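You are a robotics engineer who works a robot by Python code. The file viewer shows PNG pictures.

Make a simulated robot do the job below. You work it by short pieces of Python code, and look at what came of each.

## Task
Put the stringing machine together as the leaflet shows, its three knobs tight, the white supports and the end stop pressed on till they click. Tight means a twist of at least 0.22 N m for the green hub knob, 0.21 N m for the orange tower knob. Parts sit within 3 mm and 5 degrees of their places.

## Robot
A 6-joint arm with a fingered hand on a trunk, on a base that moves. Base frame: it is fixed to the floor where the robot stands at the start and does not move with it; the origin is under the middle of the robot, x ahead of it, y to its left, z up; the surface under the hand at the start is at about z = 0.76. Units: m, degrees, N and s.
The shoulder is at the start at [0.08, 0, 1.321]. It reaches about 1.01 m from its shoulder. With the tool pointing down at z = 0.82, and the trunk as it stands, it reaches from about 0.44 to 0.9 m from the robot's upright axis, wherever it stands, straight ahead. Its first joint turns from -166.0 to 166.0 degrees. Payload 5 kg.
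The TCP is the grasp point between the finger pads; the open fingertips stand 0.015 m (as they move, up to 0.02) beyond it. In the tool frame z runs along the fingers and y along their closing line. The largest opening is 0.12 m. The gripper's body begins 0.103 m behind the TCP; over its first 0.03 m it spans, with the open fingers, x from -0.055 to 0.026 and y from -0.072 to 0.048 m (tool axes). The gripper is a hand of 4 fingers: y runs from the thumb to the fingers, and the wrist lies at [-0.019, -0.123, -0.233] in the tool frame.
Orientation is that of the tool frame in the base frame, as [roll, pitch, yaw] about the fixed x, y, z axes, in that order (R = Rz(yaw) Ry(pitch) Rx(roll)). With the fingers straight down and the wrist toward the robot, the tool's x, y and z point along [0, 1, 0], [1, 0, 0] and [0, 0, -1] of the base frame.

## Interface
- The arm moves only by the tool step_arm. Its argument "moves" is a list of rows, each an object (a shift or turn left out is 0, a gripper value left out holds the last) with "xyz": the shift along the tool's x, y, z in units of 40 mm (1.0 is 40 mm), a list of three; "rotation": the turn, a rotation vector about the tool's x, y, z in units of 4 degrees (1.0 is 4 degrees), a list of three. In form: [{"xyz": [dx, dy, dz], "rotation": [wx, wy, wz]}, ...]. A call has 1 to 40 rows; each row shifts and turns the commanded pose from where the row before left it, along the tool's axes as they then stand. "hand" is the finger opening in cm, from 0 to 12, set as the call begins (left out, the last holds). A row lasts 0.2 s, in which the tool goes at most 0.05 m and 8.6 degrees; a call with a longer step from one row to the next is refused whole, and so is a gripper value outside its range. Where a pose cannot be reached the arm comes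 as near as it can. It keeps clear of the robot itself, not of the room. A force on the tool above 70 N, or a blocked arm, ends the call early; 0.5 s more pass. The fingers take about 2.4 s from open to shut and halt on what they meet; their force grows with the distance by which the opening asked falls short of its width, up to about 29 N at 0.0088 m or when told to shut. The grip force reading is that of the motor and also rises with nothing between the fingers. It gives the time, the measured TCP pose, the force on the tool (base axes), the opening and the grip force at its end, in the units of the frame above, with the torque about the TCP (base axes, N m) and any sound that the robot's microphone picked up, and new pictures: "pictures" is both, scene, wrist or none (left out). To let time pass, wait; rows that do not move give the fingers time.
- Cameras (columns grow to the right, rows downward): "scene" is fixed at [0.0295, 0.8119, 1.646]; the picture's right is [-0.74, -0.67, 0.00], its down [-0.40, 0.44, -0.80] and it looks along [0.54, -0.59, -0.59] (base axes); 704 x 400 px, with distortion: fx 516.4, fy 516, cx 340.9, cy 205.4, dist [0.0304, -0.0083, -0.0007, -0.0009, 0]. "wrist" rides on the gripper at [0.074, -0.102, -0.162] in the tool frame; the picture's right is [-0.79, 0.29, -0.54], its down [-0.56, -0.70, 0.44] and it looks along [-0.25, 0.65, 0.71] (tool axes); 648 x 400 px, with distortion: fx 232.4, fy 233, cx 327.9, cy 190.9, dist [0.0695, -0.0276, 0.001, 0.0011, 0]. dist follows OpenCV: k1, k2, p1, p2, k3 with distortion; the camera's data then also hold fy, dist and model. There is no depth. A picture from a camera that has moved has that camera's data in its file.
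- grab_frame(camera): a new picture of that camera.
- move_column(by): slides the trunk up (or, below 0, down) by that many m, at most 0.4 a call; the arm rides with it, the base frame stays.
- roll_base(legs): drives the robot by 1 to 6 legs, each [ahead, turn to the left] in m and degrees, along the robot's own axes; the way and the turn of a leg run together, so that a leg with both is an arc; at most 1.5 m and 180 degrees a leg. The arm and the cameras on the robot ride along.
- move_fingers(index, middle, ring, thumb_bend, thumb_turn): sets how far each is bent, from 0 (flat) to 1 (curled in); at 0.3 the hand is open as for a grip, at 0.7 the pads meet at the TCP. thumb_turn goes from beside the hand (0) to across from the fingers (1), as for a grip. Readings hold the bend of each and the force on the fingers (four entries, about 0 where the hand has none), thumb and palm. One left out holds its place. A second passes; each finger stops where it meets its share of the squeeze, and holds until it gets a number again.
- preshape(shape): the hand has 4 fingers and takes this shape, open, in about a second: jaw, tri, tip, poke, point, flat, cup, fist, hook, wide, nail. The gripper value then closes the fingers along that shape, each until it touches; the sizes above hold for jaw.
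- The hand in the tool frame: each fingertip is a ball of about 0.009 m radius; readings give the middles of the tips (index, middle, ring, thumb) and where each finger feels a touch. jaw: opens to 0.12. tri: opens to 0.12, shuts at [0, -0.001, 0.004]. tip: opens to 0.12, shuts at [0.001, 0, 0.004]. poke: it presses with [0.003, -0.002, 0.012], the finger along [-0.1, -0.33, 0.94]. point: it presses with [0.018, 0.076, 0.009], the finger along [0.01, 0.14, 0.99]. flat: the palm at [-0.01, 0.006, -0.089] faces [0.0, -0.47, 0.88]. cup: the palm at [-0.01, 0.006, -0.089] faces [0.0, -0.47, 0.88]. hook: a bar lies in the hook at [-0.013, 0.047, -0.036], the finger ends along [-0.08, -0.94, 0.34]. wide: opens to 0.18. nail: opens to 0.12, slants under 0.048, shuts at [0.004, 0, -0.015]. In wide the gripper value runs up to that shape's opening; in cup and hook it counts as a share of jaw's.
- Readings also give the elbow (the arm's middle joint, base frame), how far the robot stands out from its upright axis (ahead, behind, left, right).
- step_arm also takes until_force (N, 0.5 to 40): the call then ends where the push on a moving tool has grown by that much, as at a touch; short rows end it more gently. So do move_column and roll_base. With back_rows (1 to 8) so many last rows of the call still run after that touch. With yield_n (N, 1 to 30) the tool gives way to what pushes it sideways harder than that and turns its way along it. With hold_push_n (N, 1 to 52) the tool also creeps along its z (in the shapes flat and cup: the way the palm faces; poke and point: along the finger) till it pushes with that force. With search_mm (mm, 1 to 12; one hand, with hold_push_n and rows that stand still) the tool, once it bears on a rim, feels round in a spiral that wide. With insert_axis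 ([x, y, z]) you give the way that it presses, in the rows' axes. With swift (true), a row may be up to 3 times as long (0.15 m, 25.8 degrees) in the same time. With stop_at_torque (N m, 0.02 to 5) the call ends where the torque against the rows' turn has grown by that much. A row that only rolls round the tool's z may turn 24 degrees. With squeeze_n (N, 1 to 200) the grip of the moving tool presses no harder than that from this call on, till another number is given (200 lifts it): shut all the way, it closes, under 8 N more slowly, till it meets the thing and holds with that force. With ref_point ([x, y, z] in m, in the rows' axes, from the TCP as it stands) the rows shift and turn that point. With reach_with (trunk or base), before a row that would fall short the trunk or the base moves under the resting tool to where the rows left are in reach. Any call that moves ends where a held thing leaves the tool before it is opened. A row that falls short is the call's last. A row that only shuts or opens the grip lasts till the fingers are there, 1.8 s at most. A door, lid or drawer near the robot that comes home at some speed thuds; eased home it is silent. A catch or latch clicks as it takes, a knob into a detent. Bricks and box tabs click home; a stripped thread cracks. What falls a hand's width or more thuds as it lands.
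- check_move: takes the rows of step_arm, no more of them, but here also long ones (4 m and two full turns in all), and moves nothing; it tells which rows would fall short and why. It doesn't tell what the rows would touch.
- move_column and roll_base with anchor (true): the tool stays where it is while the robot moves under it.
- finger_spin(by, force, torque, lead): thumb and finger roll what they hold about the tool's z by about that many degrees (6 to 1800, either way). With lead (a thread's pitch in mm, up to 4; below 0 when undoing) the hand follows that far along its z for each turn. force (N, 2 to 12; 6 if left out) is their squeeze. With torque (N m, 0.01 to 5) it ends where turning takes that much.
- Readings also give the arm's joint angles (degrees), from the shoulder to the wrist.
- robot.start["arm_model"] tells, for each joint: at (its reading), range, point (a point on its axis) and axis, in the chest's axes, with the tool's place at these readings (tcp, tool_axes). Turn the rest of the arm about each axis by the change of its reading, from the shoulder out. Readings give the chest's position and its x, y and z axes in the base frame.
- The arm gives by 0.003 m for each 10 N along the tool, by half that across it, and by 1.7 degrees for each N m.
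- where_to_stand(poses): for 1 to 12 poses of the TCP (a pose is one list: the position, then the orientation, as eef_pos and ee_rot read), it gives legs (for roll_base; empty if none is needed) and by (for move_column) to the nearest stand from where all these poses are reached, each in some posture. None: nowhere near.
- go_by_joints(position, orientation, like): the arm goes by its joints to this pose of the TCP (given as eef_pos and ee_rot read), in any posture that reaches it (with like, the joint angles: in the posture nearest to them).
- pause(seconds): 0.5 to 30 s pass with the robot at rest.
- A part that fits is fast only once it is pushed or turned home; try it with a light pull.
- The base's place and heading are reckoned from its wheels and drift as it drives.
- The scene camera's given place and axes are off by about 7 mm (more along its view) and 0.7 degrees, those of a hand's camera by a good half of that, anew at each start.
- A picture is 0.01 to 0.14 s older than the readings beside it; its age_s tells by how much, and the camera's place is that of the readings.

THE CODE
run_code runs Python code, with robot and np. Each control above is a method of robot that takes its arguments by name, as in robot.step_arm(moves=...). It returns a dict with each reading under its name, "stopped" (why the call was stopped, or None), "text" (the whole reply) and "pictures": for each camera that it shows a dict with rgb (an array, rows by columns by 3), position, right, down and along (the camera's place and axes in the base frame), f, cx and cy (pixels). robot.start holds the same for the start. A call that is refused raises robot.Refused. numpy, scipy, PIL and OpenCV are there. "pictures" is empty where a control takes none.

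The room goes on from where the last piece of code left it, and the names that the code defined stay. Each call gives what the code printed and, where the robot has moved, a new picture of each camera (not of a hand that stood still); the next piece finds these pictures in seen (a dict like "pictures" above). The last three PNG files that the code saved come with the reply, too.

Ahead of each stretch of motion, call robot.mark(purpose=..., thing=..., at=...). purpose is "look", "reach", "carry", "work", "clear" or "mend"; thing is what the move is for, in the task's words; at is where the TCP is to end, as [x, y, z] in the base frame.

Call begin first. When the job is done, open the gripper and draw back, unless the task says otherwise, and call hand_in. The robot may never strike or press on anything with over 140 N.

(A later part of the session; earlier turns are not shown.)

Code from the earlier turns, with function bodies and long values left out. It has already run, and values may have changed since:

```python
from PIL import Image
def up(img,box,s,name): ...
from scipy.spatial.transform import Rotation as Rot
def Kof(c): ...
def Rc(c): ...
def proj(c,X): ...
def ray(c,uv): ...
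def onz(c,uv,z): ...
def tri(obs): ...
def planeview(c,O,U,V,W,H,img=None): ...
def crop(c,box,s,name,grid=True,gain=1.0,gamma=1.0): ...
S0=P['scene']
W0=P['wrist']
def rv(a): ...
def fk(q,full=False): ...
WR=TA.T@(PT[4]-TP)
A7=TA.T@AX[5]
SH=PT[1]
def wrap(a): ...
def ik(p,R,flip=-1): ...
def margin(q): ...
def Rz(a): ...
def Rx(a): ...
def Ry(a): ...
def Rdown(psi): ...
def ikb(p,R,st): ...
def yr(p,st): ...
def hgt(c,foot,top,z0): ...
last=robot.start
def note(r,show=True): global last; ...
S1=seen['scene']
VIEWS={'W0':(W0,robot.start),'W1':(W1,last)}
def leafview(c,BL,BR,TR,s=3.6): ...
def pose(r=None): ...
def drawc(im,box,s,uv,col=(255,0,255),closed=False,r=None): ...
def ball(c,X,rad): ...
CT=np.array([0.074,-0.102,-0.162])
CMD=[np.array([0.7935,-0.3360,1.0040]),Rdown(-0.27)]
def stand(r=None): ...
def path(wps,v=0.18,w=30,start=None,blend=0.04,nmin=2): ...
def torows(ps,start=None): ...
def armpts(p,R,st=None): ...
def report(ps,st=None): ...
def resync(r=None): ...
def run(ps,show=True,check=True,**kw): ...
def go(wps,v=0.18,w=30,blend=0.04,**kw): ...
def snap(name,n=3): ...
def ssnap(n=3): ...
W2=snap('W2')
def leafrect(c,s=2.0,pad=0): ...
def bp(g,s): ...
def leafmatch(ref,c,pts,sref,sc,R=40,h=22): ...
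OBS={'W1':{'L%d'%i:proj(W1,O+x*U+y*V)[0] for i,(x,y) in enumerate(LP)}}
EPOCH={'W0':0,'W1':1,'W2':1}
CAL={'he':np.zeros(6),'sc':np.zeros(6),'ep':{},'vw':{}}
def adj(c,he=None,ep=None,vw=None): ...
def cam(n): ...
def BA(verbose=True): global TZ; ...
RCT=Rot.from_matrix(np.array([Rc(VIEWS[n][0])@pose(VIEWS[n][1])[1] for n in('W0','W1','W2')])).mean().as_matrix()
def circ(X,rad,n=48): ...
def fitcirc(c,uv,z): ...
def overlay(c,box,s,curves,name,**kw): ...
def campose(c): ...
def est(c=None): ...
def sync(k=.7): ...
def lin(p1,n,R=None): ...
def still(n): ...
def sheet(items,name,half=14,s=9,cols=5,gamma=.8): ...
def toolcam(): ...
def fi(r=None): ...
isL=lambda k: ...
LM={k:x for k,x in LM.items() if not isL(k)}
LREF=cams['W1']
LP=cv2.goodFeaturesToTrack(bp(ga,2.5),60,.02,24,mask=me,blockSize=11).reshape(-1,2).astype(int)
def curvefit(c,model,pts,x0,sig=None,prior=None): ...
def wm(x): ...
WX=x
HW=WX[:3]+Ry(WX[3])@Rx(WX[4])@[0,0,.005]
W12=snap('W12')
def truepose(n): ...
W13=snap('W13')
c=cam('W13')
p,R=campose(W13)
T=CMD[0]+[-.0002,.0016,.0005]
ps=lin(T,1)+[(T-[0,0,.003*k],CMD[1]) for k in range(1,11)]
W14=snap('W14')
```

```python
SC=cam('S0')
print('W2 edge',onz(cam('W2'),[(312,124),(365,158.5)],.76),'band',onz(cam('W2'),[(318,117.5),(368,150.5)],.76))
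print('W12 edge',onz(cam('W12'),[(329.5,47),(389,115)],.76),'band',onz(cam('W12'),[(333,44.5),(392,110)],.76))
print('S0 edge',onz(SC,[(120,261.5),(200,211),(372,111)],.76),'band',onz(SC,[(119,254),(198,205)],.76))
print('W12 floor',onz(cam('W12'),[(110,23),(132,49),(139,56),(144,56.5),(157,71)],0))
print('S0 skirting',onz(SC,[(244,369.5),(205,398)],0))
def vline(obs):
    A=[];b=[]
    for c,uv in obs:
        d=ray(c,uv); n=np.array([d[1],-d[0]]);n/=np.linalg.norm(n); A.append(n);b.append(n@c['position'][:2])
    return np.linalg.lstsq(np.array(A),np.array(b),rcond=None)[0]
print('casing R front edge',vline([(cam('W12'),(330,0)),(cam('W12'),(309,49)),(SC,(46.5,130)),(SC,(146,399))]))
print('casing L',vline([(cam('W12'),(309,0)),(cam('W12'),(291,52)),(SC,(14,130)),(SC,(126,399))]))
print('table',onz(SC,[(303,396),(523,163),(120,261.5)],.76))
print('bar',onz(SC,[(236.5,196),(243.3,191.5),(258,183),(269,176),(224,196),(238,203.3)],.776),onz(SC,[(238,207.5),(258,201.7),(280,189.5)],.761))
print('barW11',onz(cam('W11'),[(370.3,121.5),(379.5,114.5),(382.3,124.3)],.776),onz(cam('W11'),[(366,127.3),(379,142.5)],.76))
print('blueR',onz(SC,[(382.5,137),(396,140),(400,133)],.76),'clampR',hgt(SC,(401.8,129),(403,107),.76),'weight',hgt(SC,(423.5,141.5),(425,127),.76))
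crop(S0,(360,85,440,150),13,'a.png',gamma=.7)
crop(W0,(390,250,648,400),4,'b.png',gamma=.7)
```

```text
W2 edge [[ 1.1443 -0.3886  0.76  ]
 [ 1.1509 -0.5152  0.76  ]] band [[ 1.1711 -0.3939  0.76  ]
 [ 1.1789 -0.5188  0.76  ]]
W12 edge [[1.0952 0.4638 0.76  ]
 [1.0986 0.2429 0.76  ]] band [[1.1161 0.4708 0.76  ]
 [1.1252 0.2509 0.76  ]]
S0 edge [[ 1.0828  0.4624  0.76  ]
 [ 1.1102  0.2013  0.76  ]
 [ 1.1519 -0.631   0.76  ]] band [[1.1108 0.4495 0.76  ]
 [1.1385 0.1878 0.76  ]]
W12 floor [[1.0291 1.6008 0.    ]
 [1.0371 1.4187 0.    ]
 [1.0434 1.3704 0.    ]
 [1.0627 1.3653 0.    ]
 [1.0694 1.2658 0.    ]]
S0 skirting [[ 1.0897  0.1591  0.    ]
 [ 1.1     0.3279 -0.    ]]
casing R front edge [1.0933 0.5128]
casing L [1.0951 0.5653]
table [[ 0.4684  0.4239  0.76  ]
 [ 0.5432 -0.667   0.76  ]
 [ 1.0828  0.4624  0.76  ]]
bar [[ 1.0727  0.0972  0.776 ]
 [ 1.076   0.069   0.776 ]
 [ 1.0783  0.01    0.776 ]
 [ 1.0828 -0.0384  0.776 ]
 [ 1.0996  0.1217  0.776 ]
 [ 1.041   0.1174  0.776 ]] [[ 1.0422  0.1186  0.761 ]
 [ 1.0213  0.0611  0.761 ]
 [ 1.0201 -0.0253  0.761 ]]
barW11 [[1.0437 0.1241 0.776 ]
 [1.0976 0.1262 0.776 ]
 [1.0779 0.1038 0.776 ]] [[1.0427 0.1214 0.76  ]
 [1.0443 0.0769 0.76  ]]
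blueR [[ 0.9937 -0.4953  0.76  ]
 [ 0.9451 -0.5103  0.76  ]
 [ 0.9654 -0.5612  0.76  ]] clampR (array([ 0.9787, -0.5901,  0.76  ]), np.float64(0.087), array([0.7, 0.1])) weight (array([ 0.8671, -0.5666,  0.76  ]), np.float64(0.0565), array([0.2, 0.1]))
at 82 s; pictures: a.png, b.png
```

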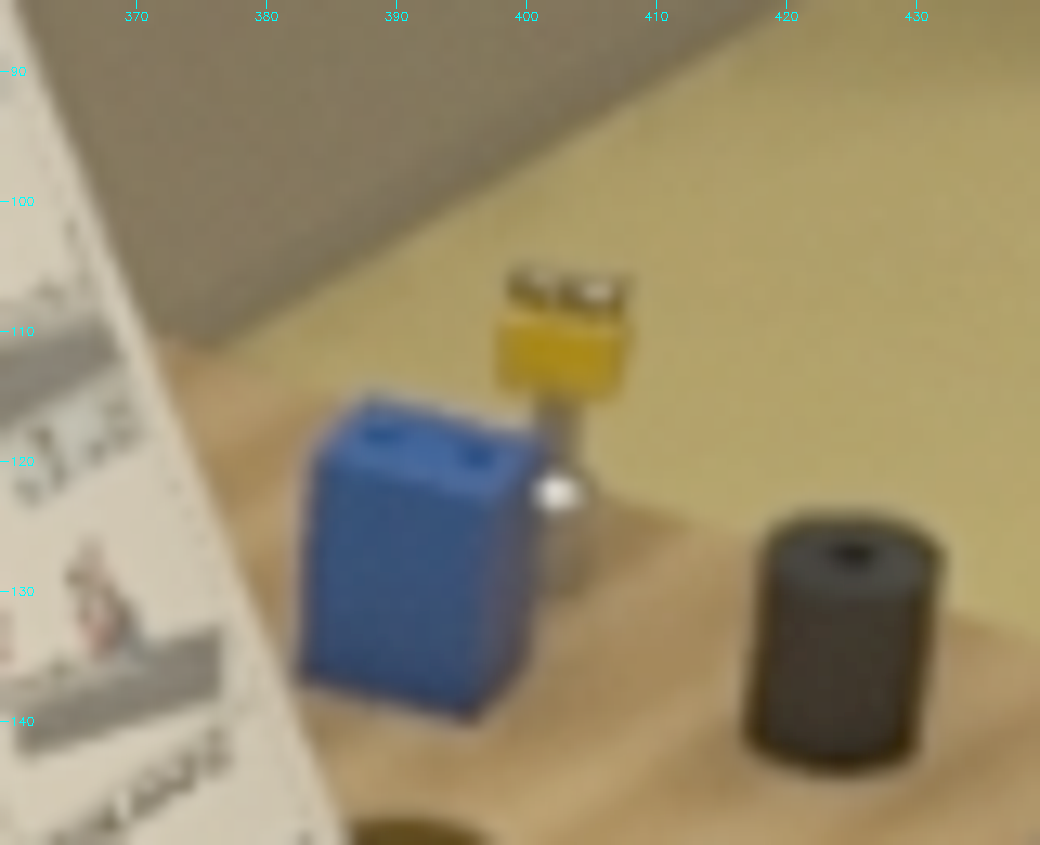

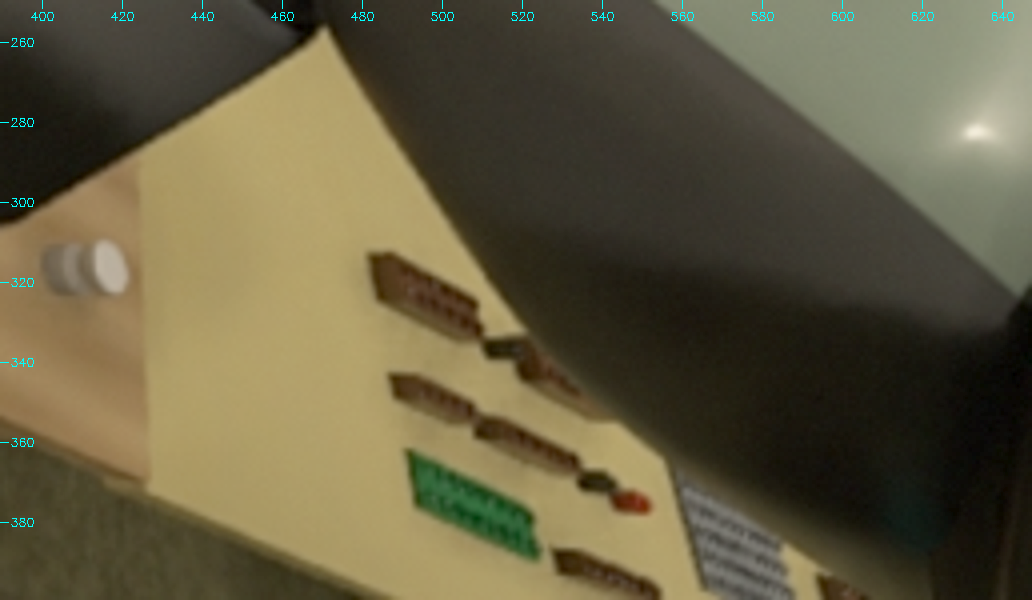

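```python
CMD[0],CMD[1]=est(W14)
robot.mark(purpose='clear',thing='washer',at=[0.685,0.1,0.9])
p=CMD[0].copy()
ps=[(p+[0,0,dz],CMD[1]) for dz in(.001,.005,.013,.025,.04,.055,.068,.076,.08)]
run(ps,hand=5.2); fi()
W15=snap('W15');EPOCH['W15']=1;print(sync())
crop(W15,(240,200,380,340),7,'a.png',gamma=.7)
```

```text
t 84.0 pos [0.6838, 0.1251, 0.8944] rot [-178.1, -5.2, 115.1] F [-0.2, 0.5, -0.3] T [-0.06, 0.0, 0.02] w 0.0517 ff 0.0 q [-23.7, -3.5, 0.0, 139.2, 5.2, -100.4, 2.5] stop None
{"joints allow a turn about the tool's z of": [40.0, -60.0]}
   meas-cmd mm [-0.8 -0.7  0.6] deg [0.02 0.13 0.02]
   tips [0.0026, 0.036, -0.012] [-0.0123, -0.0041, -0.0556] [0.0002, -0.0362, -0.0144] forces [0.0, 0.0, 0.1, 0.0, 0.1, 0.1] bend [0.6, 0.93, 0.95, 0.41, 1.0]
[-0.7 -0.2 -0.3]
at 84 s; pictures: scene, wrist, a.png
```

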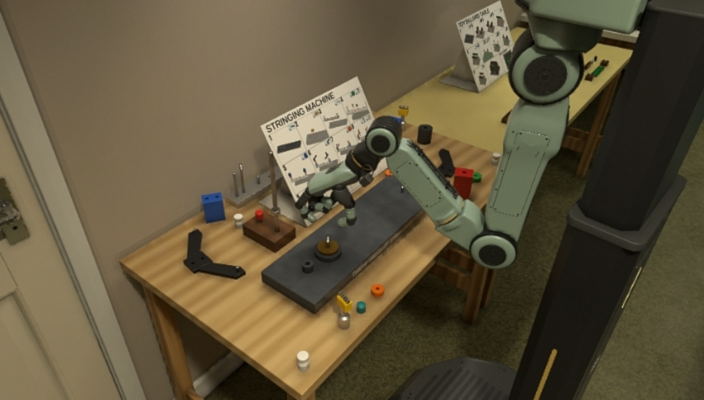

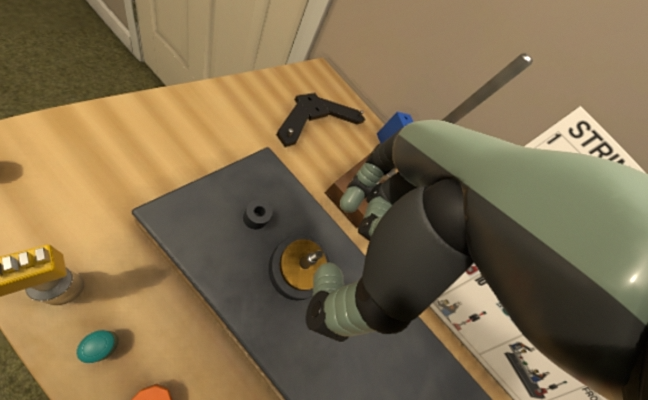

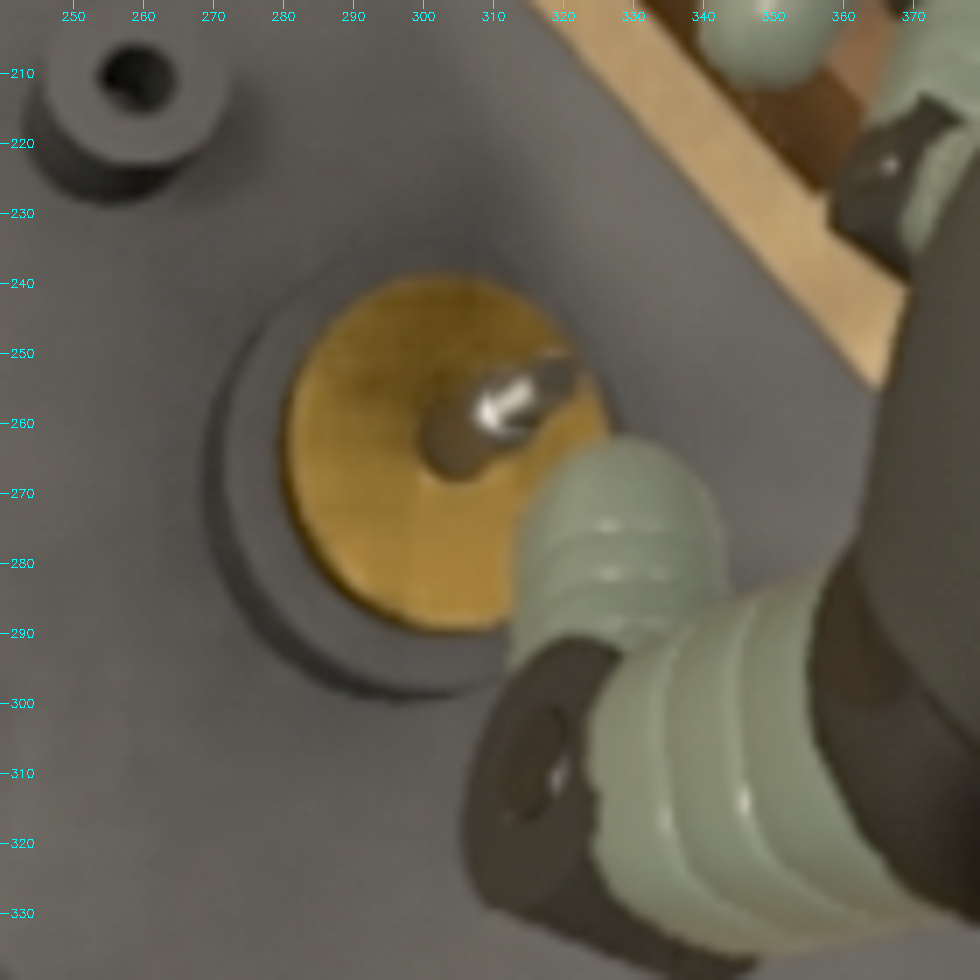

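```python
YAW=3.8
def handsph(w=.06,shape='jaw'):
    yf=w/2+.009; S=[]
    add=lambda p,r,n:S.append((*p,r,n))
    xs={'jaw':(.008,-.014,-.036),'tri':(.011,-.011,None),'tip':(.001,None,None),'nail':(.002,None,None)}[shape]
    for x,xk in zip(xs,(.012,-.014,-.04)):
        k=np.array([xk,.028,-.095])
        if x is None:
            for p,r in(((xk,.04,-.075),.013),((xk,.03,-.055),.012),((xk+.003,.012,-.052),.011),((xk+.004,-.005,-.06),.01)): add(p,r,'curl')
        else:
            t=np.array([x,yf,.004]); j2=np.array([x,yf+.007,-.024]); j1=np.array([(x+xk)/2,.55*yf+.036,-.052])
            if shape=='nail': t=np.array([x,yf,-.014]); j2=np.array([x,yf+.019,-.031]); j1=np.array([x,.5*yf+.042,-.058])
            add(t,.0098,'tip'); add((t+j2)/2,.0098,'fing'); add(j2,.011,'fing'); add((j1+j2)/2,.011,'fing'); add(j1,.012,'fing'); add((j1+k)/2,.013,'fing')
        add(k,.018,'knuckle')
    t=np.array([0,-yf,.004 if shape!='nail' else -.015]); j2=np.array([0,-yf-(.008 if shape!='nail' else .02),-.026]); j1=np.array([0,-.5*yf-.036,-.06]); b=np.array([.003,-.045,-.105])
    add(t,.0105,'tip'); add((t+j2)/2,.011,'thumb'); add(j2,.013,'thumb'); add((j1+j2)/2,.014,'thumb'); add(j1,.018,'thumb'); add((j1+b)/2,.02,'thumb'); add(b,.023,'thumb')
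    for x in(.003,-.016,-.035):
        add((x,.005,-.108),.026,'palm'); add((x,-.022,-.125),.028,'palm'); add((x,-.048,-.143),.028,'palm')
    add(WR+.07*A7,.045,'flange'); add(WR+.035*A7,.045,'flange'); add(WR,.058,'wrist')
    add(CT+[.003,-.007,-.008],.026,'cam'); add((CT+WR+.07*A7)/2,.022,'cam')
    return np.array([s[:4] for s in S],float),[s[4] for s in S]
HS={}
def robsph(p,R,w=.06,shape='jaw',st=None):
    key=(round(w,3),shape)
    if key not in HS: HS[key]=handsph(w,shape)
    H,N=HS[key]; X=H[:,:3]@R.T+p; r=H[:,3]; N=list(N)
    q,a=armpts(p,R,st)
    if q is not None:
        E=[(a[2]+(a[4]-a[2])*t,.062 if t==0 else .052,'fore') for t in np.linspace(0,.9,8)]+[(a[1]+(a[2]-a[1])*t,.068,'upper') for t in np.linspace(.3,1,6)]
        X=np.vstack([X,[e[0] for e in E]]); r=np.r_[r,[e[1] for e in E]]; N+=[e[2] for e in E]
    return X,r,N,q
def box(c,h,yaw=YAW,R=None): return ('b',np.array(c,float),np.array(h,float),Rz(yaw) if R is None else R)
def cyl(x,y,r,z1,z0=.76): return ('c',np.array([x,y,(z0+z1)/2]),r,(z1-z0)/2)
def sdf(o,X):
    if o[0]=='b': d=np.abs((X-o[1])@o[3])-o[2]
    else: d=np.c_[np.linalg.norm(X[:,:2]-o[1][:2],axis=1)-o[2],np.abs(X[:,2]-o[1][2])-o[3]]
    return np.linalg.norm(np.maximum(d,0),axis=1)+np.minimum(d.max(1),0)
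def seg(a,b,hw,z0,z1):
    a=np.array(a[:2]);b=np.array(b[:2]);d=b-a; return box([*((a+b)/2),(z0+z1)/2],[np.linalg.norm(d)/2+hw*.6,hw,(z1-z0)/2],np.degrees(np.arctan2(d[1],d[0])))
lc=(LM['leafBL']+LM['leafBR']+LM['leafTL']+LM['leafTR'])/4; ey=LM['leafBL']+LM['leafTL']-LM['leafBR']-LM['leafTR']; ez=LM['leafTL']+LM['leafTR']-LM['leafBL']-LM['leafBR']
hy,hz=np.linalg.norm(ey)/4,np.linalg.norm(ez)/4; ey/=np.linalg.norm(ey); ez-=ey*(ey@ez); ez/=np.linalg.norm(ez); ex=np.cross(ey,ez)
UU=Rz(YAW)@[1,0,0]; VV=Rz(YAW)@[0,1,0]; ZZ=np.array([0,0,1.])
OB={'table':box([.81,-.1,.71],[.31,.55,.05]),'wall':box(np.array([1.171,-.394,1])+.5*UU,[.5,3,2]),
'leaflet':box(lc+ex*.002,[.003,hy+.001,hz+.001],R=np.c_[ex,ey,ez]),'leafbase':box([.94,-.152,.762],[.095,.21,.003]),'prop':box([.98,-.15,.85],[.04,.15,.09]),
'plate':seg(LM['hubfoot']+.15*VV,LM['hubfoot']-.40*VV,0,.76,.80),'hub':cyl(*LM['hubfoot'][:2],.04,.82),'stud':cyl(*LM['hubfoot'][:2],.006,.858),'socket':cyl(*LM['socket'][:2],.016,.82),
'hpins':seg(LM['pinA'],LM['pinB'],.004,.79,.82),'block':box([.878,.145,.779],[.06,.04,.019]),'rod':cyl(.847,.142,.007,1.034),'collar':cyl(.847,.142,.012,.868,.85),'lockpin':cyl(.91,.148,.011,.835),
'blueL':box([1.052,.193,.795],[.019,.027,.035],-31),'blueR':box([.978,-.523,.795],[.027,.02,.035],17),'clampR':cyl(.979,-.59,.02,.85),'weight':cyl(.867,-.567,.022,.82),
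'wB':cyl(.8125,-.427,.012,.797),'wR':cyl(.6135,-.605,.012,.797),'wBL':cyl(.965,.175,.012,.797),'wFL':cyl(.515,.37,.012,.797),'clampL':cyl(.53,.238,.022,.85),'teal':cyl(.527,.18,.011,.785),
'or1':cyl(.8154,-.3035,.016,.78),'or2':cyl(.531,.117,.016,.78),'green':cyl(.61,-.47,.018,.78),'red':box([.594,-.356,.805],[.03,.025,.046],-50),
'armL1':seg(LM['aLh1'],LM['aLp1'],.022,.76,.785),'armL2':seg(LM['aLh1'],LM['aLp2'],.022,.76,.785),'armR1':seg((.70,-.45),LM['armpin'],.022,.76,.785),'armR2':seg((.70,-.45),(.78,-.545),.022,.76,.785)}
OB['plate']=box([*((LM['baseFL']+LM['baseBL']+LM['baseBR']+LM['basecorner'])[:2]/4),.779],[.085,.273,.02])
def clear(p,R,w=.06,shape='jaw',st=None,skip=(),extra=None,tipskip=('table',),top=1):
    X,r,N,q=robsph(np.array(p),R,w,shape,st); N=np.array(N)
    if extra is not None: X=np.vstack([X,extra[:,:3]@R.T+p]); r=np.r_[r,extra[:,3]]; N=np.r_[N,['held']*len(extra)]
    out=[]
    for k,o in OB.items():
        if k in skip: continue
        d=sdf(o,X)-r
        if k in tipskip: d=np.where(np.isin(N,('tip','held'))|(np.isin(N,('fing','thumb'))&(d>0)),9,d)
        i=np.argmin(d); out.append((round(float(d[i]),3),k,str(N[i])))
    out.sort(); return (out[0] if top==1 else out[:top]),margin(q)
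def chk(ps,w=.06,shape='jaw',st=None,**kw):
    res=[clear(p,R,w,shape,st,top=3,**kw) for p,R in ps]; best={}
    for i,(o,m) in enumerate(res):
        for d,k,n in o:
            if k not in best or d<best[k][0]: best[k]=(d,k,n,i)
    print('rows',len(ps),'min joint margin %.0f at %d'%(min(m for _,m in res),np.argmin([m for _,m in res])),sorted(best.values())[:4])
def drawrob(c,p,R,w,shape,box_,s,name,st=None):
    X,r,N,q=robsph(p,R,w,shape,st); box_=np.array(box_); im=crop(c,box_,s,None,gamma=.7)
    for x,rr in zip(X,r): drawc(im,box_,s,ball(c,x,rr))
    Image.fromarray(im).save(name)
S15=ssnap(); p,R=est(); drawrob(cam(S15),p,R,.052,'nail',(280,90,560,290),4.5,'a.png')
t=cam(S1); drawrob(t,*pose(VIEWS['W1'][1]),.12,'jaw',(360,0,560,200),5,'b.png')
def edges(o):
    if o[0]=='c': return [circ(o[1]+[0,0,s*o[3]],o[2],20) for s in(-1,1)]
    C=np.array([[a,b,c] for c in(-1,1) for a,b in((-1,-1),(1,-1),(1,1),(-1,1))])*o[2]@o[3].T+o[1]
    return [C[[0,1,2,3,0,4,5,6,7,4]],C[[1,5]],C[[2,6]],C[[3,7]]]
overlay(SC,(160,70,540,390),3.6,[e for k,o in OB.items() if k not in('wall','table') for e in edges(o)],'c.png')
```

```text
at 84 s; pictures: a.png, b.png, c.png
```

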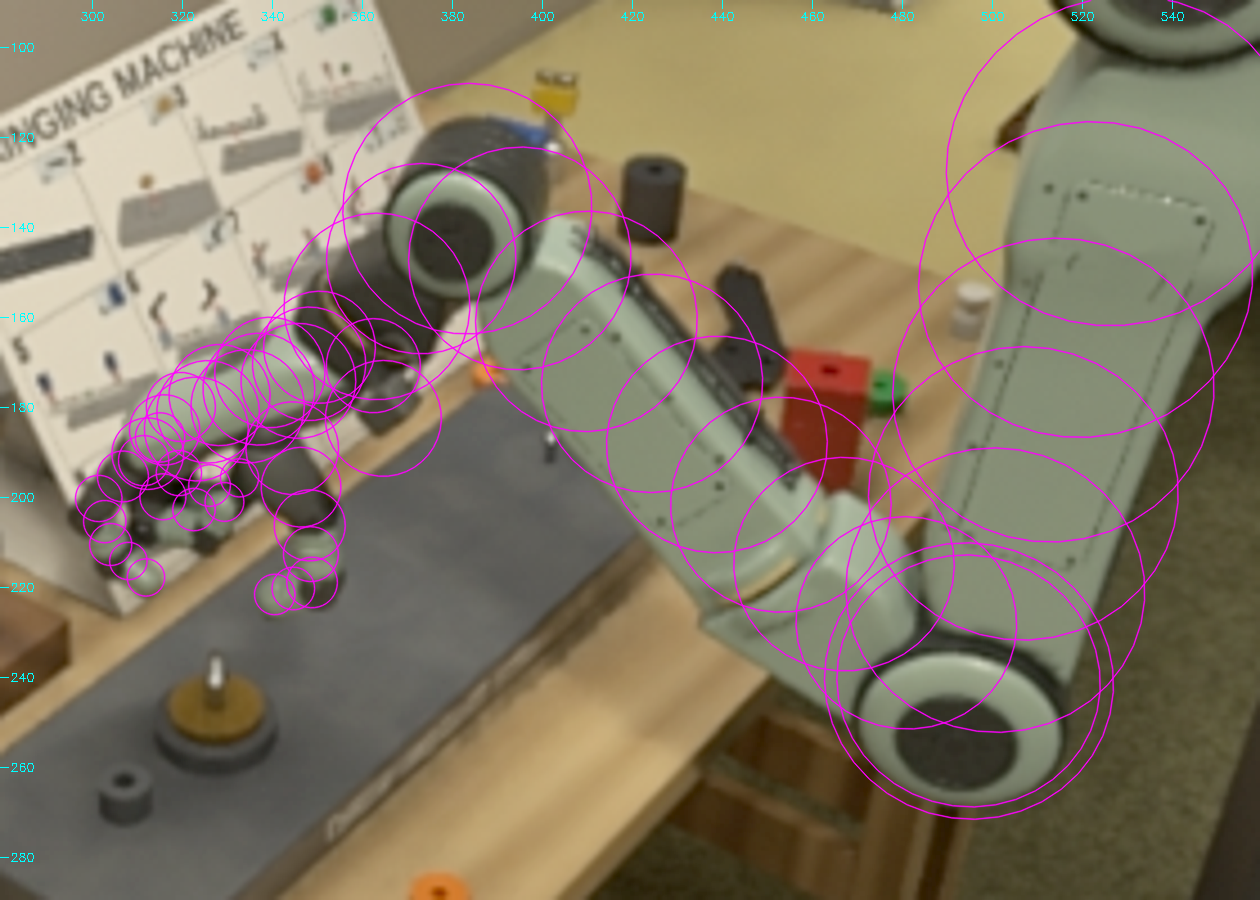

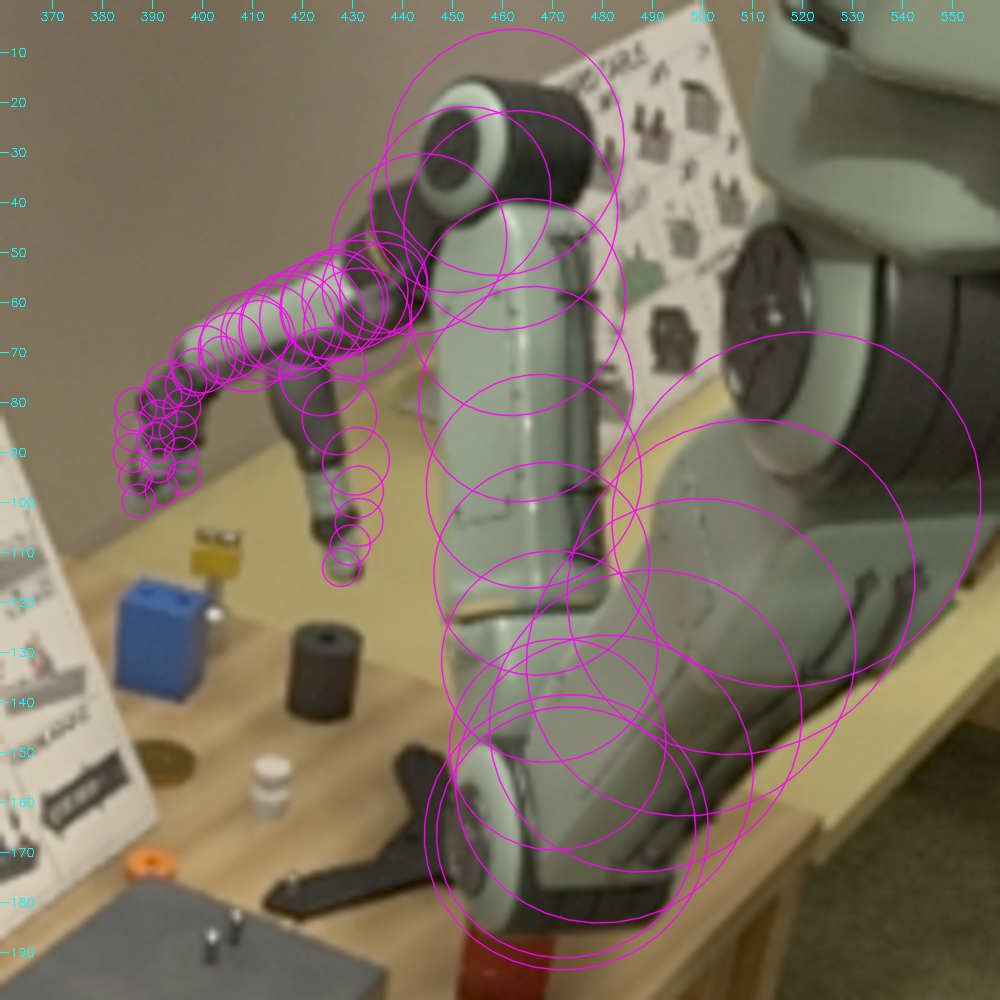

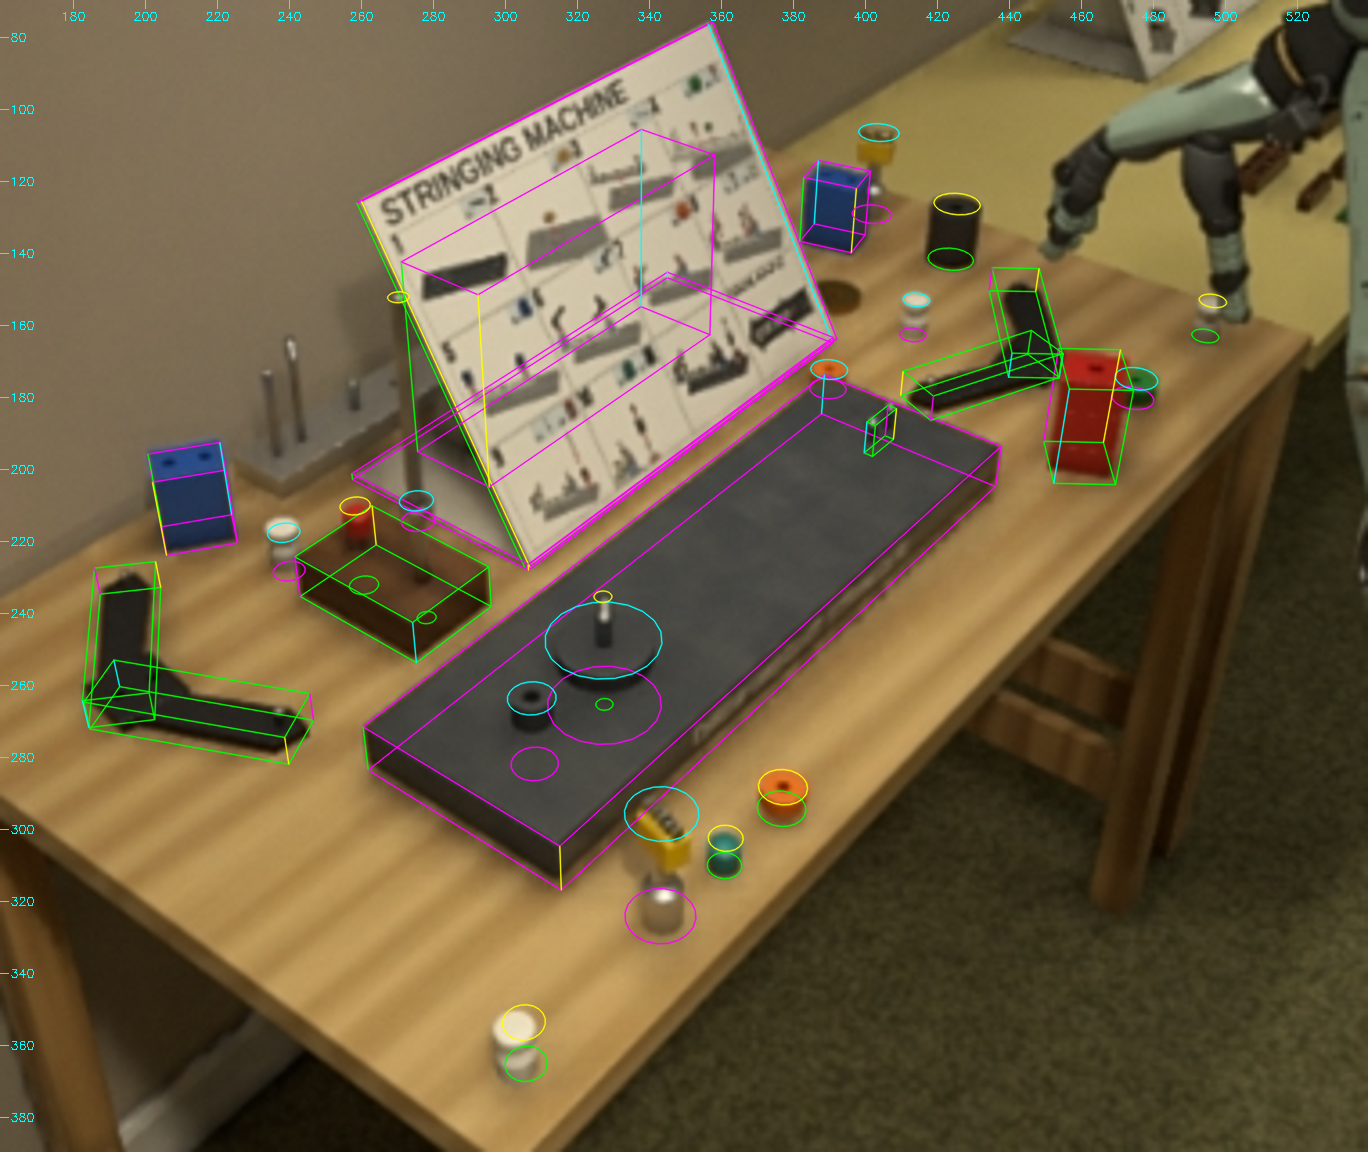

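```python
OB['prop']=box([.995,-.15,.83],[.03,.16,.07])
BC=np.array([1.0695,.1015,0])-0.2115*VV; print('bar centre',BC)
PIN=BC-0.2115*VV+[0,0,.835]; print(PIN)
def Rh(psi,lean=0,pitch=0): return Rdown(psi)@Ry(lean)@Rx(pitch)
def search(p,sts,psis,leans,pitches=(0,),w=.04,shape='tri',n=6,mm=6,**kw):
    res=[]
    for st in sts:
        for psi in psis:
            for le in leans:
                for pi in pitches:
                    R=Rh(psi,le,pi)
                    if margin(ikb(p,R,st))<mm: continue
                    c,m=clear(p,R,w,shape,st,**kw); res.append((c[0],round(m),psi,le,pi,st,c[1:]))
    res.sort(key=lambda x:-x[0])
    for r_ in res[:n]: print(r_)
    return res
for st in[(.26,-.07,0,1.2),(.42,-.07,0,1.32),(.42,-.15,-30,1.32)]:
    _=search(PIN,[st],range(-40,101,10),range(0,81,10),n=8); print()
```

```text
bar centre [ 1.0835 -0.1095  0.    ]
[ 1.0975 -0.3206  0.835 ]
(0.011, 23, -30, 80, 0, (0.26, -0.07, 0, 1.2), ('prop', 'thumb'))
(0.008, 39, -30, 70, 0, (0.26, -0.07, 0, 1.2), ('leaflet', 'cam'))
(0.006, 19, -20, 60, 0, (0.26, -0.07, 0, 1.2), ('leaflet', 'cam'))
(-0.0, 47, -30, 60, 0, (0.26, -0.07, 0, 1.2), ('leaflet', 'cam'))
(-0.001, 48, -40, 80, 0, (0.26, -0.07, 0, 1.2), ('leaflet', 'flange'))
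(-0.006, 56, -40, 70, 0, (0.26, -0.07, 0, 1.2), ('leaflet', 'flange'))
(-0.008, 36, -20, 50, 0, (0.26, -0.07, 0, 1.2), ('leaflet', 'cam'))
(-0.009, 53, -30, 50, 0, (0.26, -0.07, 0, 1.2), ('leaflet', 'cam'))

(0.017, 40, -20, 70, 0, (0.42, -0.07, 0, 1.32), ('prop', 'thumb'))
(0.015, 35, -10, 60, 0, (0.42, -0.07, 0, 1.32), ('wall', 'fing'))
(0.011, 47, -30, 80, 0, (0.42, -0.07, 0, 1.32), ('prop', 'thumb'))
(0.008, 49, -30, 70, 0, (0.42, -0.07, 0, 1.32), ('leaflet', 'cam'))
(0.007, 31, 0, 50, 0, (0.42, -0.07, 0, 1.32), ('wall', 'fing'))
(0.006, 41, -20, 60, 0, (0.42, -0.07, 0, 1.32), ('leaflet', 'cam'))
(0.005, 18, 80, 0, 0, (0.42, -0.07, 0, 1.32), ('wall', 'knuckle'))
(0.003, 16, 70, 0, 0, (0.42, -0.07, 0, 1.32), ('wall', 'knuckle'))

(0.017, 48, -20, 70, 0, (0.42, -0.15, -30, 1.32), ('prop', 'thumb'))
(0.015, 39, -10, 60, 0, (0.42, -0.15, -30, 1.32), ('wall', 'fing'))
(0.011, 58, -30, 80, 0, (0.42, -0.15, -30, 1.32), ('prop', 'thumb'))
(0.008, 58, -30, 70, 0, (0.42, -0.15, -30, 1.32), ('leaflet', 'cam'))
(0.007, 39, -10, 70, 0, (0.42, -0.15, -30, 1.32), ('blueR', 'flange'))
(0.007, 33, 0, 50, 0, (0.42, -0.15, -30, 1.32), ('wall', 'fing'))
(0.007, 32, 0, 60, 0, (0.42, -0.15, -30, 1.32), ('wall', 'fing'))
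(0.006, 47, -20, 60, 0, (0.42, -0.15, -30, 1.32), ('leaflet', 'cam'))
at 84 s; pictures: none, as the robot has not moved
```

```python
c=cam(S15)
for z in(.7,.8,.9): print(z,onz(c,[(567,212),(648,250),(686,182)],z).round(3).tolist())
def wallp(d,y,z):
    "point d from the wall at base y"
    p=np.array([1.171,-.394,z])-d*UU; return p+VV*(y-p[1])/VV[1]
_=search(PIN,[(.42,-.12,-25,1.32)],range(-25,11,5),range(50,76,5),(-20,-10,0,10,20),n=10,w=.035)
keys=[(PIN,Rh(-15,60)),(wallp(.085,-.45,.835),Rh(-10,35)),(wallp(.10,-.57,.835),Rh(-5,10)),(wallp(.11,-.68,.835),Rh(-15,0)),(wallp(.095,-.47,.775),Rh(0)),(wallp(.095,-.63,.88),Rh(0))]
for st in[(.44,-.07,0,1.32),(.44,-.07,0,1.22),(.41,-.14,-50,1.32),(.41,-.14,-50,1.25),(.42,-.11,-30,1.25)]:
    print(st,[(clear(p,R,.02 if i<4 else .07,'tri' if i<4 else 'jaw',st)[0],round(margin(ikb(p,R,st)))) for i,(p,R) in enumerate(keys)])
```

```text
0.7 [[0.348, -0.59, 0.7], [0.112, -0.569, 0.7], [0.126, -1.014, 0.7]]
0.8 [[0.315, -0.443, 0.8], [0.102, -0.424, 0.8], [0.115, -0.822, 0.8]]
0.9 [[0.281, -0.296, 0.9], [0.093, -0.279, 0.9], [0.105, -0.63, 0.9]]
(0.022, 41, -15, 65, 0, (0.42, -0.12, -25, 1.32), ('prop', 'thumb'))
(0.022, 41, -5, 65, -10, (0.42, -0.12, -25, 1.32), ('blueR', 'flange'))
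(0.021, 40, -25, 65, 10, (0.42, -0.12, -25, 1.32), ('wall', 'fing'))
(0.02, 42, 5, 60, -20, (0.42, -0.12, -25, 1.32), ('leaflet', 'cam'))
(0.02, 39, 10, 55, -20, (0.42, -0.12, -25, 1.32), ('wall', 'fing'))
(0.019, 45, -20, 70, 0, (0.42, -0.12, -25, 1.32), ('prop', 'thumb'))
(0.019, 38, 0, 60, -10, (0.42, -0.12, -25, 1.32), ('wall', 'fing'))
(0.018, 46, 0, 65, -20, (0.42, -0.12, -25, 1.32), ('leaflet', 'cam'))
(0.018, 38, 10, 60, -20, (0.42, -0.12, -25, 1.32), ('blueR', 'flange'))
(0.017, 40, -25, 70, 10, (0.42, -0.12, -25, 1.32), ('blueR', 'flange'))
(0.44, -0.07, 0, 1.32) [((0.014, 'leaflet', 'cam'), 35), ((0.033, 'wall', 'fing'), 36), ((0.041, 'clampR', 'thumb'), 23), ((0.05, 'wall', 'fing'), -99), ((0.008, 'leaflet', 'cam'), 45), ((0.022, 'wall', 'fing'), -99)]
(0.44, -0.07, 0, 1.22) [((0.007, 'hpins', 'upper'), 28), ((0.033, 'wall', 'fing'), 25), ((0.041, 'clampR', 'thumb'), 33), ((0.05, 'wall', 'fing'), -99), ((0.008, 'leaflet', 'cam'), 31), ((0.022, 'wall', 'fing'), 29)]
(0.41, -0.14, -50, 1.32) [((0.014, 'leaflet', 'cam'), 46), ((0.033, 'wall', 'fing'), 39), ((0.041, 'clampR', 'thumb'), 42), ((0.05, 'wall', 'fing'), 41), ((0.008, 'leaflet', 'cam'), 46), ((0.022, 'wall', 'fing'), 42)]
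(0.41, -0.14, -50, 1.25) [((-0.009, 'red', 'upper'), 41), ((0.033, 'wall', 'fing'), 31), ((0.041, 'clampR', 'thumb'), 33), ((0.05, 'wall', 'fing'), 44), ((0.008, 'leaflet', 'cam'), 36), ((0.022, 'wall', 'fing'), 33)]
(0.42, -0.11, -30, 1.25) [((0.014, 'leaflet', 'cam'), 36), ((0.033, 'wall', 'fing'), 28), ((0.041, 'clampR', 'thumb'), 32), ((0.05, 'wall', 'fing'), 43), ((0.008, 'leaflet', 'cam'), 35), ((0.022, 'wall', 'fing'), 34)]
at 84 s; pictures: none, as the robot has not moved
```

```python
def arc(st,L,turn):
    h=np.radians(st[2]);a=np.radians(turn); d=np.array([L,0]) if abs(a)<1e-6 else L/a*np.array([np.sin(a),1-np.cos(a)])
    d=Rz(st[2])[:2,:2]@d; return (st[0]+d[0],st[1]+d[1],st[2]+turn,st[3])
def ride(p,R,s0,s1):
    Q=Rz(s1[2]-s0[2]); return Q@(np.array(p)-[s0[0],s0[1],s0[3]])+[s1[0],s1[1],s1[3]],Q@R
st0=stand(); A=(np.array([.74,-.12,.95]),Rh(10,15))
ps=path([A],v=.2); chk(ps,.05,'nail')
for f in(.25,.5,.75,1):
    s1=arc(st0,.17*f,-30*f); pp,RR=ride(*A,st0,s1); print(np.round(s1,3),pp,clear(pp,RR,.12,'tri',s1,top=2))
RP=Rh(-10,62,-5); LOOK=PIN-RP@[0,0,.11]+[0,0,.0]
print(LOOK)
ps2=path([((.93,-.50,.97),Rh(-15,40)),(LOOK,RP)],start=(pp,RR)); chk(ps2,.04,'tri',s1)
chk(path([(PIN,RP)],start=(LOOK,RP),v=.05),.035,'tri',s1)
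for k in[(wallp(.11,-.675,.835),Rh(-20,20)),(wallp(.11,-.675,.835),Rh(-30,20)),(wallp(.11,-.675,.835),Rh(-20,10)),(wallp(.11,-.675,.835),Rh(-30,30))]:
    print([round(margin(ikb(*k,(*s1[:3],z)))) for z in(1.32,1.28,1.25)],np.linalg.norm(k[0]+k[1]@WR-(Rz(s1[2])@SH+[s1[0],s1[1],1.28])))
```

```text
rows 9 min joint margin 2 at 8 [(0.047, 'stud', 'tip', 0), (0.079, 'hub', 'tip', 0), (0.083, 'rod', 'fing', 1), (0.113, 'table', 'upper', 7)]
[ 0.302 -0.074 -7.792  1.321] [ 0.7718 -0.1853  0.95  ] ([(0.079, 'leaflet', 'tip'), (0.101, 'table', 'upper')], 1.5736564485584381)
[  0.344  -0.082 -15.292   1.321] [ 0.7949 -0.2541  0.95  ] ([(0.064, 'leaflet', 'tip'), (0.095, 'table', 'upper')], 1.5736564485584381)
[  0.384  -0.096 -22.792   1.321] [ 0.8088 -0.3254  0.95  ] ([(0.057, 'leaflet', 'tip'), (0.091, 'red', 'upper')], 1.5736564485584381)
[  0.422  -0.115 -30.292   1.321] [ 0.8132 -0.3979  0.95  ] ([(0.055, 'red', 'upper'), (0.072, 'leaflet', 'tip')], 1.5736564485584381)
[ 1.0713 -0.4142  0.8864]
rows 12 min joint margin 2 at 0 [(0.031, 'red', 'upper', 2), (0.049, 'clampR', 'palm', 11), (0.054, 'wall', 'fing', 11), (0.056, 'blueR', 'palm', 11)]
rows 14 min joint margin 32 at 0 [(0.019, 'leaflet', 'cam', 13), (0.022, 'prop', 'thumb', 13), (0.022, 'wall', 'fing', 13), (0.031, 'blueR', 'palm', 8)]
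[-99, -99, 21] 0.7561543015148713
[23, 36, 41] 0.7324724773722172
[23, 35, 40] 0.7331322272519544
[-99, -99, 27] 0.7520302944216932
at 84 s; pictures: none, as the robot has not moved
```

```python
A=(np.array([.765,-.13,.945]),Rh(10,15))
ps=path([A],v=.2); chk(ps,.05,'nail')
robot.mark(purpose='reach',thing='turntable bar',at=[1.0975,-0.3206,0.835])
run(ps)
W16=snap('W16');EPOCH['W16']=1
r=note(robot.preshape(shape='tri'),False)
r=note(robot.roll_base(legs=[[0.17,-30]])); print(stand(),r['robot x, y, heading'])
CMD[0],CMD[1]=est()
W17=snap('W17');EPOCH['W17']=2
```

```text
rows 10 min joint margin 4 at 9 [(0.047, 'stud', 'tip', 0), (0.078, 'hub', 'tip', 0), (0.081, 'rod', 'fing', 1), (0.11, 'leaflet', 'fing', 9)]
t 86.3 pos [0.762, -0.128, 0.9452] rot [-179.9, -15.0, 100.2] F [0.6, -0.2, -0.3] T [0.04, 0.0, -0.01] w 0.0517 ff 0.0 q [26.3, 9.8, 0.0, 130.8, 34.5, -111.8, -10.2] stop None
{"joints allow a turn about the tool's z of": [30.0, -20.0]}
   meas-cmd mm [-3.   2.   0.2] deg [-0.02  0.1   0.23]
t 89.6 pos [0.8254, -0.4173, 0.9448] rot [180.0, -14.9, 69.6] F [0.6, -0.6, 0.2] T [0.02, 0.01, 0.0] w 0.1187 ff 0.1 q [26.1, 9.7, 0.0, 131.1, 34.0, -111.5, -9.9] stop None
(0.4184, -0.1142, np.float64(-30.29850484462008), 1.321) [0.4207, -0.1125, -30.3]
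at 90 s; pictures: scene, wrist
```

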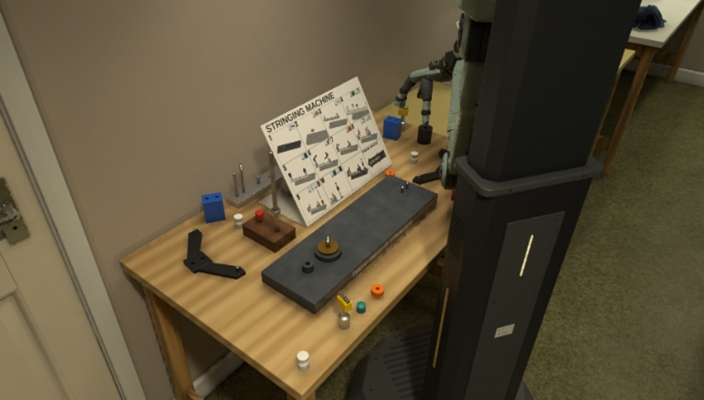

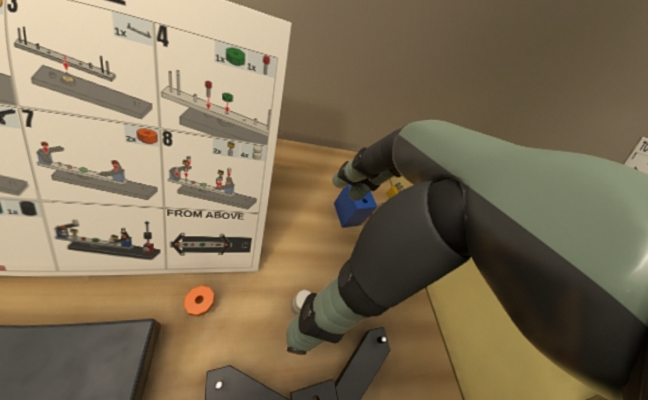

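```python
EPN=2
def Ew(p,R,e):
    ep=CAL['ep'].get(e)
    if ep is None: return p,R
    Q=Rz(np.degrees(ep[2])); c0=np.array([.75,-.05,0]); return Q@(p-c0)+c0+[ep[0],ep[1],0],Q@R
def pose(r=None):
    r=r or last
    return Ew(np.array(r['eef_pos'],float),Rot.from_euler('xyz',r['ee_rot'],degrees=True).as_matrix(),EPN)
def rawpose(c):
    R=Rc(c).T@RCT; return c['position']-R@CT,R
def campose(c): return Ew(*rawpose(c),c.get('ep',EPN))
def truepose(n): return rawpose(adj(VIEWS[n][0],None,CAL['ep'].get(EPOCH[n]),CAL['vw'].get(n)))
def stand(r=None):
    r=r or last; p,R=Ew(np.array(r['chest position']),np.array(r['chest axes']).T,EPN)
    return (float(p[0]),float(p[1]),float(np.degrees(np.arctan2(R[1,0],R[0,0]))),float(p[2]))
_snap=snap
def snap(name,n=3):
    c=_snap(name,n); c['ep']=EPN; EPOCH[name]=EPN; CAL['vw'].pop(name,None); return c
for n in VIEWS:
    if n in EPOCH: VIEWS[n][0]['ep']=EPOCH[n]
def odo(p):
    "world -> odometry frame, for marks"
    ep=CAL['ep'].get(EPN,np.zeros(3)); c0=np.array([.75,-.05,0]); return [round(float(x),4) for x in Rz(-np.degrees(ep[2]))@(np.array(p,float)-c0-[ep[0],ep[1],0])+c0]
def mark(purpose,thing,at): robot.mark(purpose=purpose,thing=thing,at=odo(at))
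for v in('W16','W17'): OBS[v]=leafmatch(LREF,cam(v),LP,1.5,1.8,R=40); print(v,len(OBS[v]))
BA(False); print(CAL['he'][:3]*1e3,np.degrees(CAL['he'][3:]),CAL['ep'])
sheet([(v,k,proj(cam(v),LM[k])[0]) for v in('W16','W17') for k in('or1','baseBR','armpin','leafTR','leafBR','pinA','pinB')],'a.png',half=10,s=9,cols=7)
Image.fromarray(W16['rgb']).resize((1296,800)).save('b.png')
```

```text
W16 11
W17 36
[-3.5239 -1.5196  2.9707] [-0.5062 -0.1809  0.2806] {0: array([-0.0068, -0.0024, -0.0042]), 2: array([ 0.0045, -0.    , -0.0012])}
at 90 s; pictures: a.png, b.png
```

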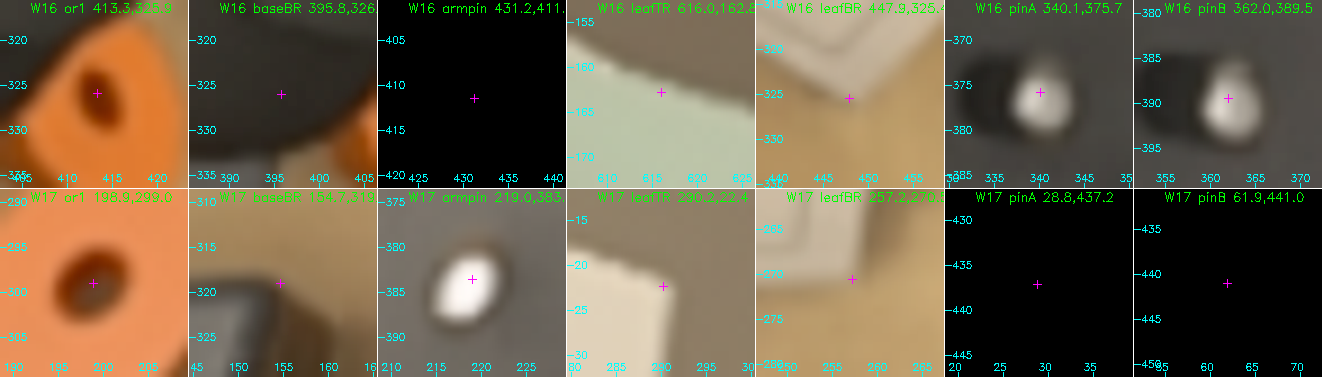

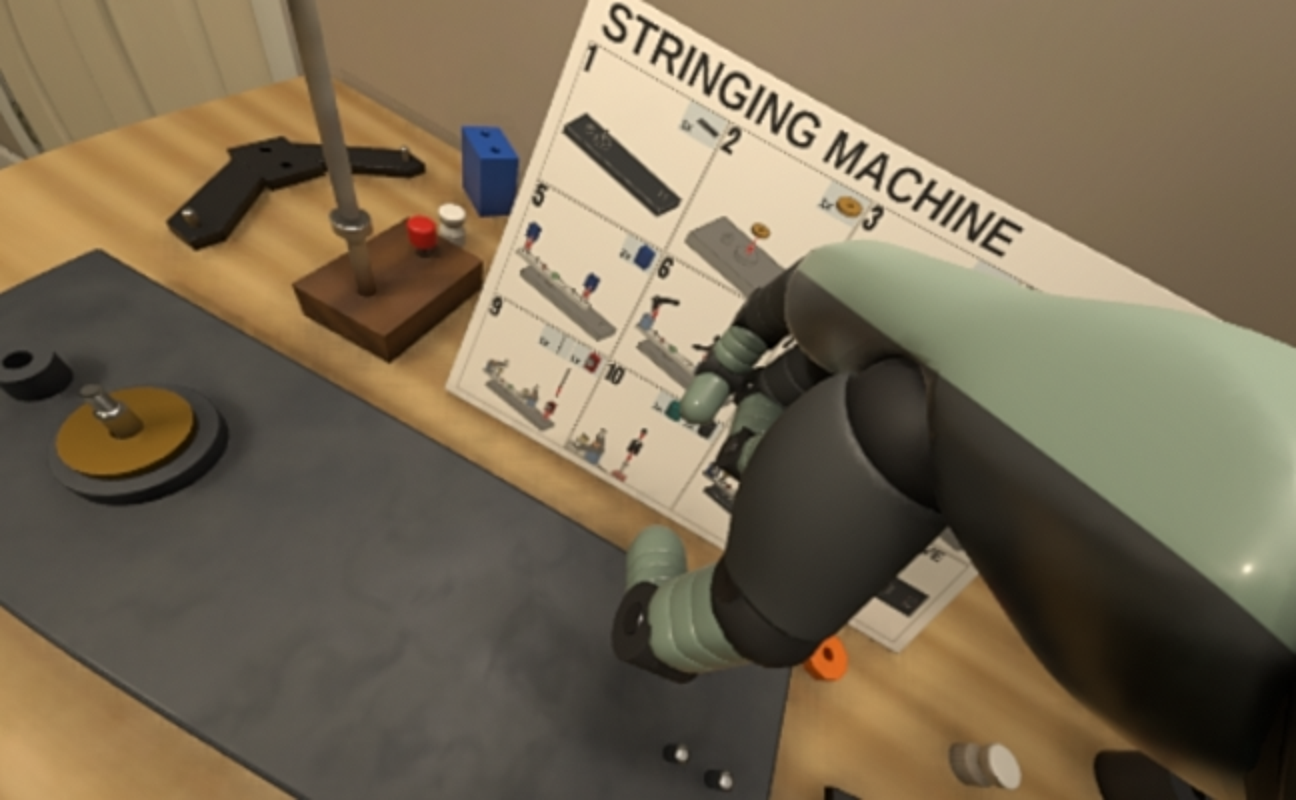

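```python
OBS['W17'].update({'or1':(198.7,299.2),'leafBR':(257.8,270.6),'armpin':(218.3,384.5),'baseBR':(154.3,318.5)})
OBS['W16'].update({'or1':(413.7,326.6),'leafBR':(447.8,326),'pinA':(340.4,376.9),'pinB':(362.7,390.4)})
CMD[0],CMD[1]=est()
ps=path([((.94,-.50,.975),Rh(-15,40)),(LOOK,RP)],v=.16,w=28); chk(ps,.05,'tri')
mark('reach','turntable bar',PIN)
run(ps,hand=3.6); fi()
W18=snap('W18');print(sync())
overlay(cam('W18'),(150,60,450,330),4,[circ(PIN*[1,1,0]+[0,0,z],.004) for z in(.776,.856)]+[circ(PIN*[1,1,0]+.027*VV+[0,0,z],.004) for z in(.776,.874)],'a.png',gamma=.7)
```

```text
rows 13 min joint margin 4 at 0 [(0.031, 'red', 'upper', 2), (0.049, 'clampR', 'palm', 12), (0.051, 'wall', 'fing', 12), (0.056, 'blueR', 'palm', 12)]
t 92.6 pos [1.0671, -0.4136, 0.8867] rot [175.3, -62.1, 79.9] F [0.5, 0.4, -0.3] T [0.02, -0.01, 0.01] w 0.0368 ff 0.0 q [16.8, 32.8, 0.0, 59.4, 69.1, -83.0, -14.4] stop None
{"joints allow a turn about the tool's z of": [120.0, -30.0]}
   meas-cmd mm [-0.1  0.2  0.3] deg [0.12 0.12 0.09]
   tips [0.0108, 0.0268, 0.0051] [-0.0106, 0.0269, 0.0048] [0.0005, -0.0281, 0.0028] forces [0.1, 0.1, 0.0, 0.1, 0.1, 0.1] bend [0.58, 0.58, 0.95, 0.58, 1.0]
[-0.3  1.4  0.5]
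at 93 s; pictures: scene, wrist, a.png
```

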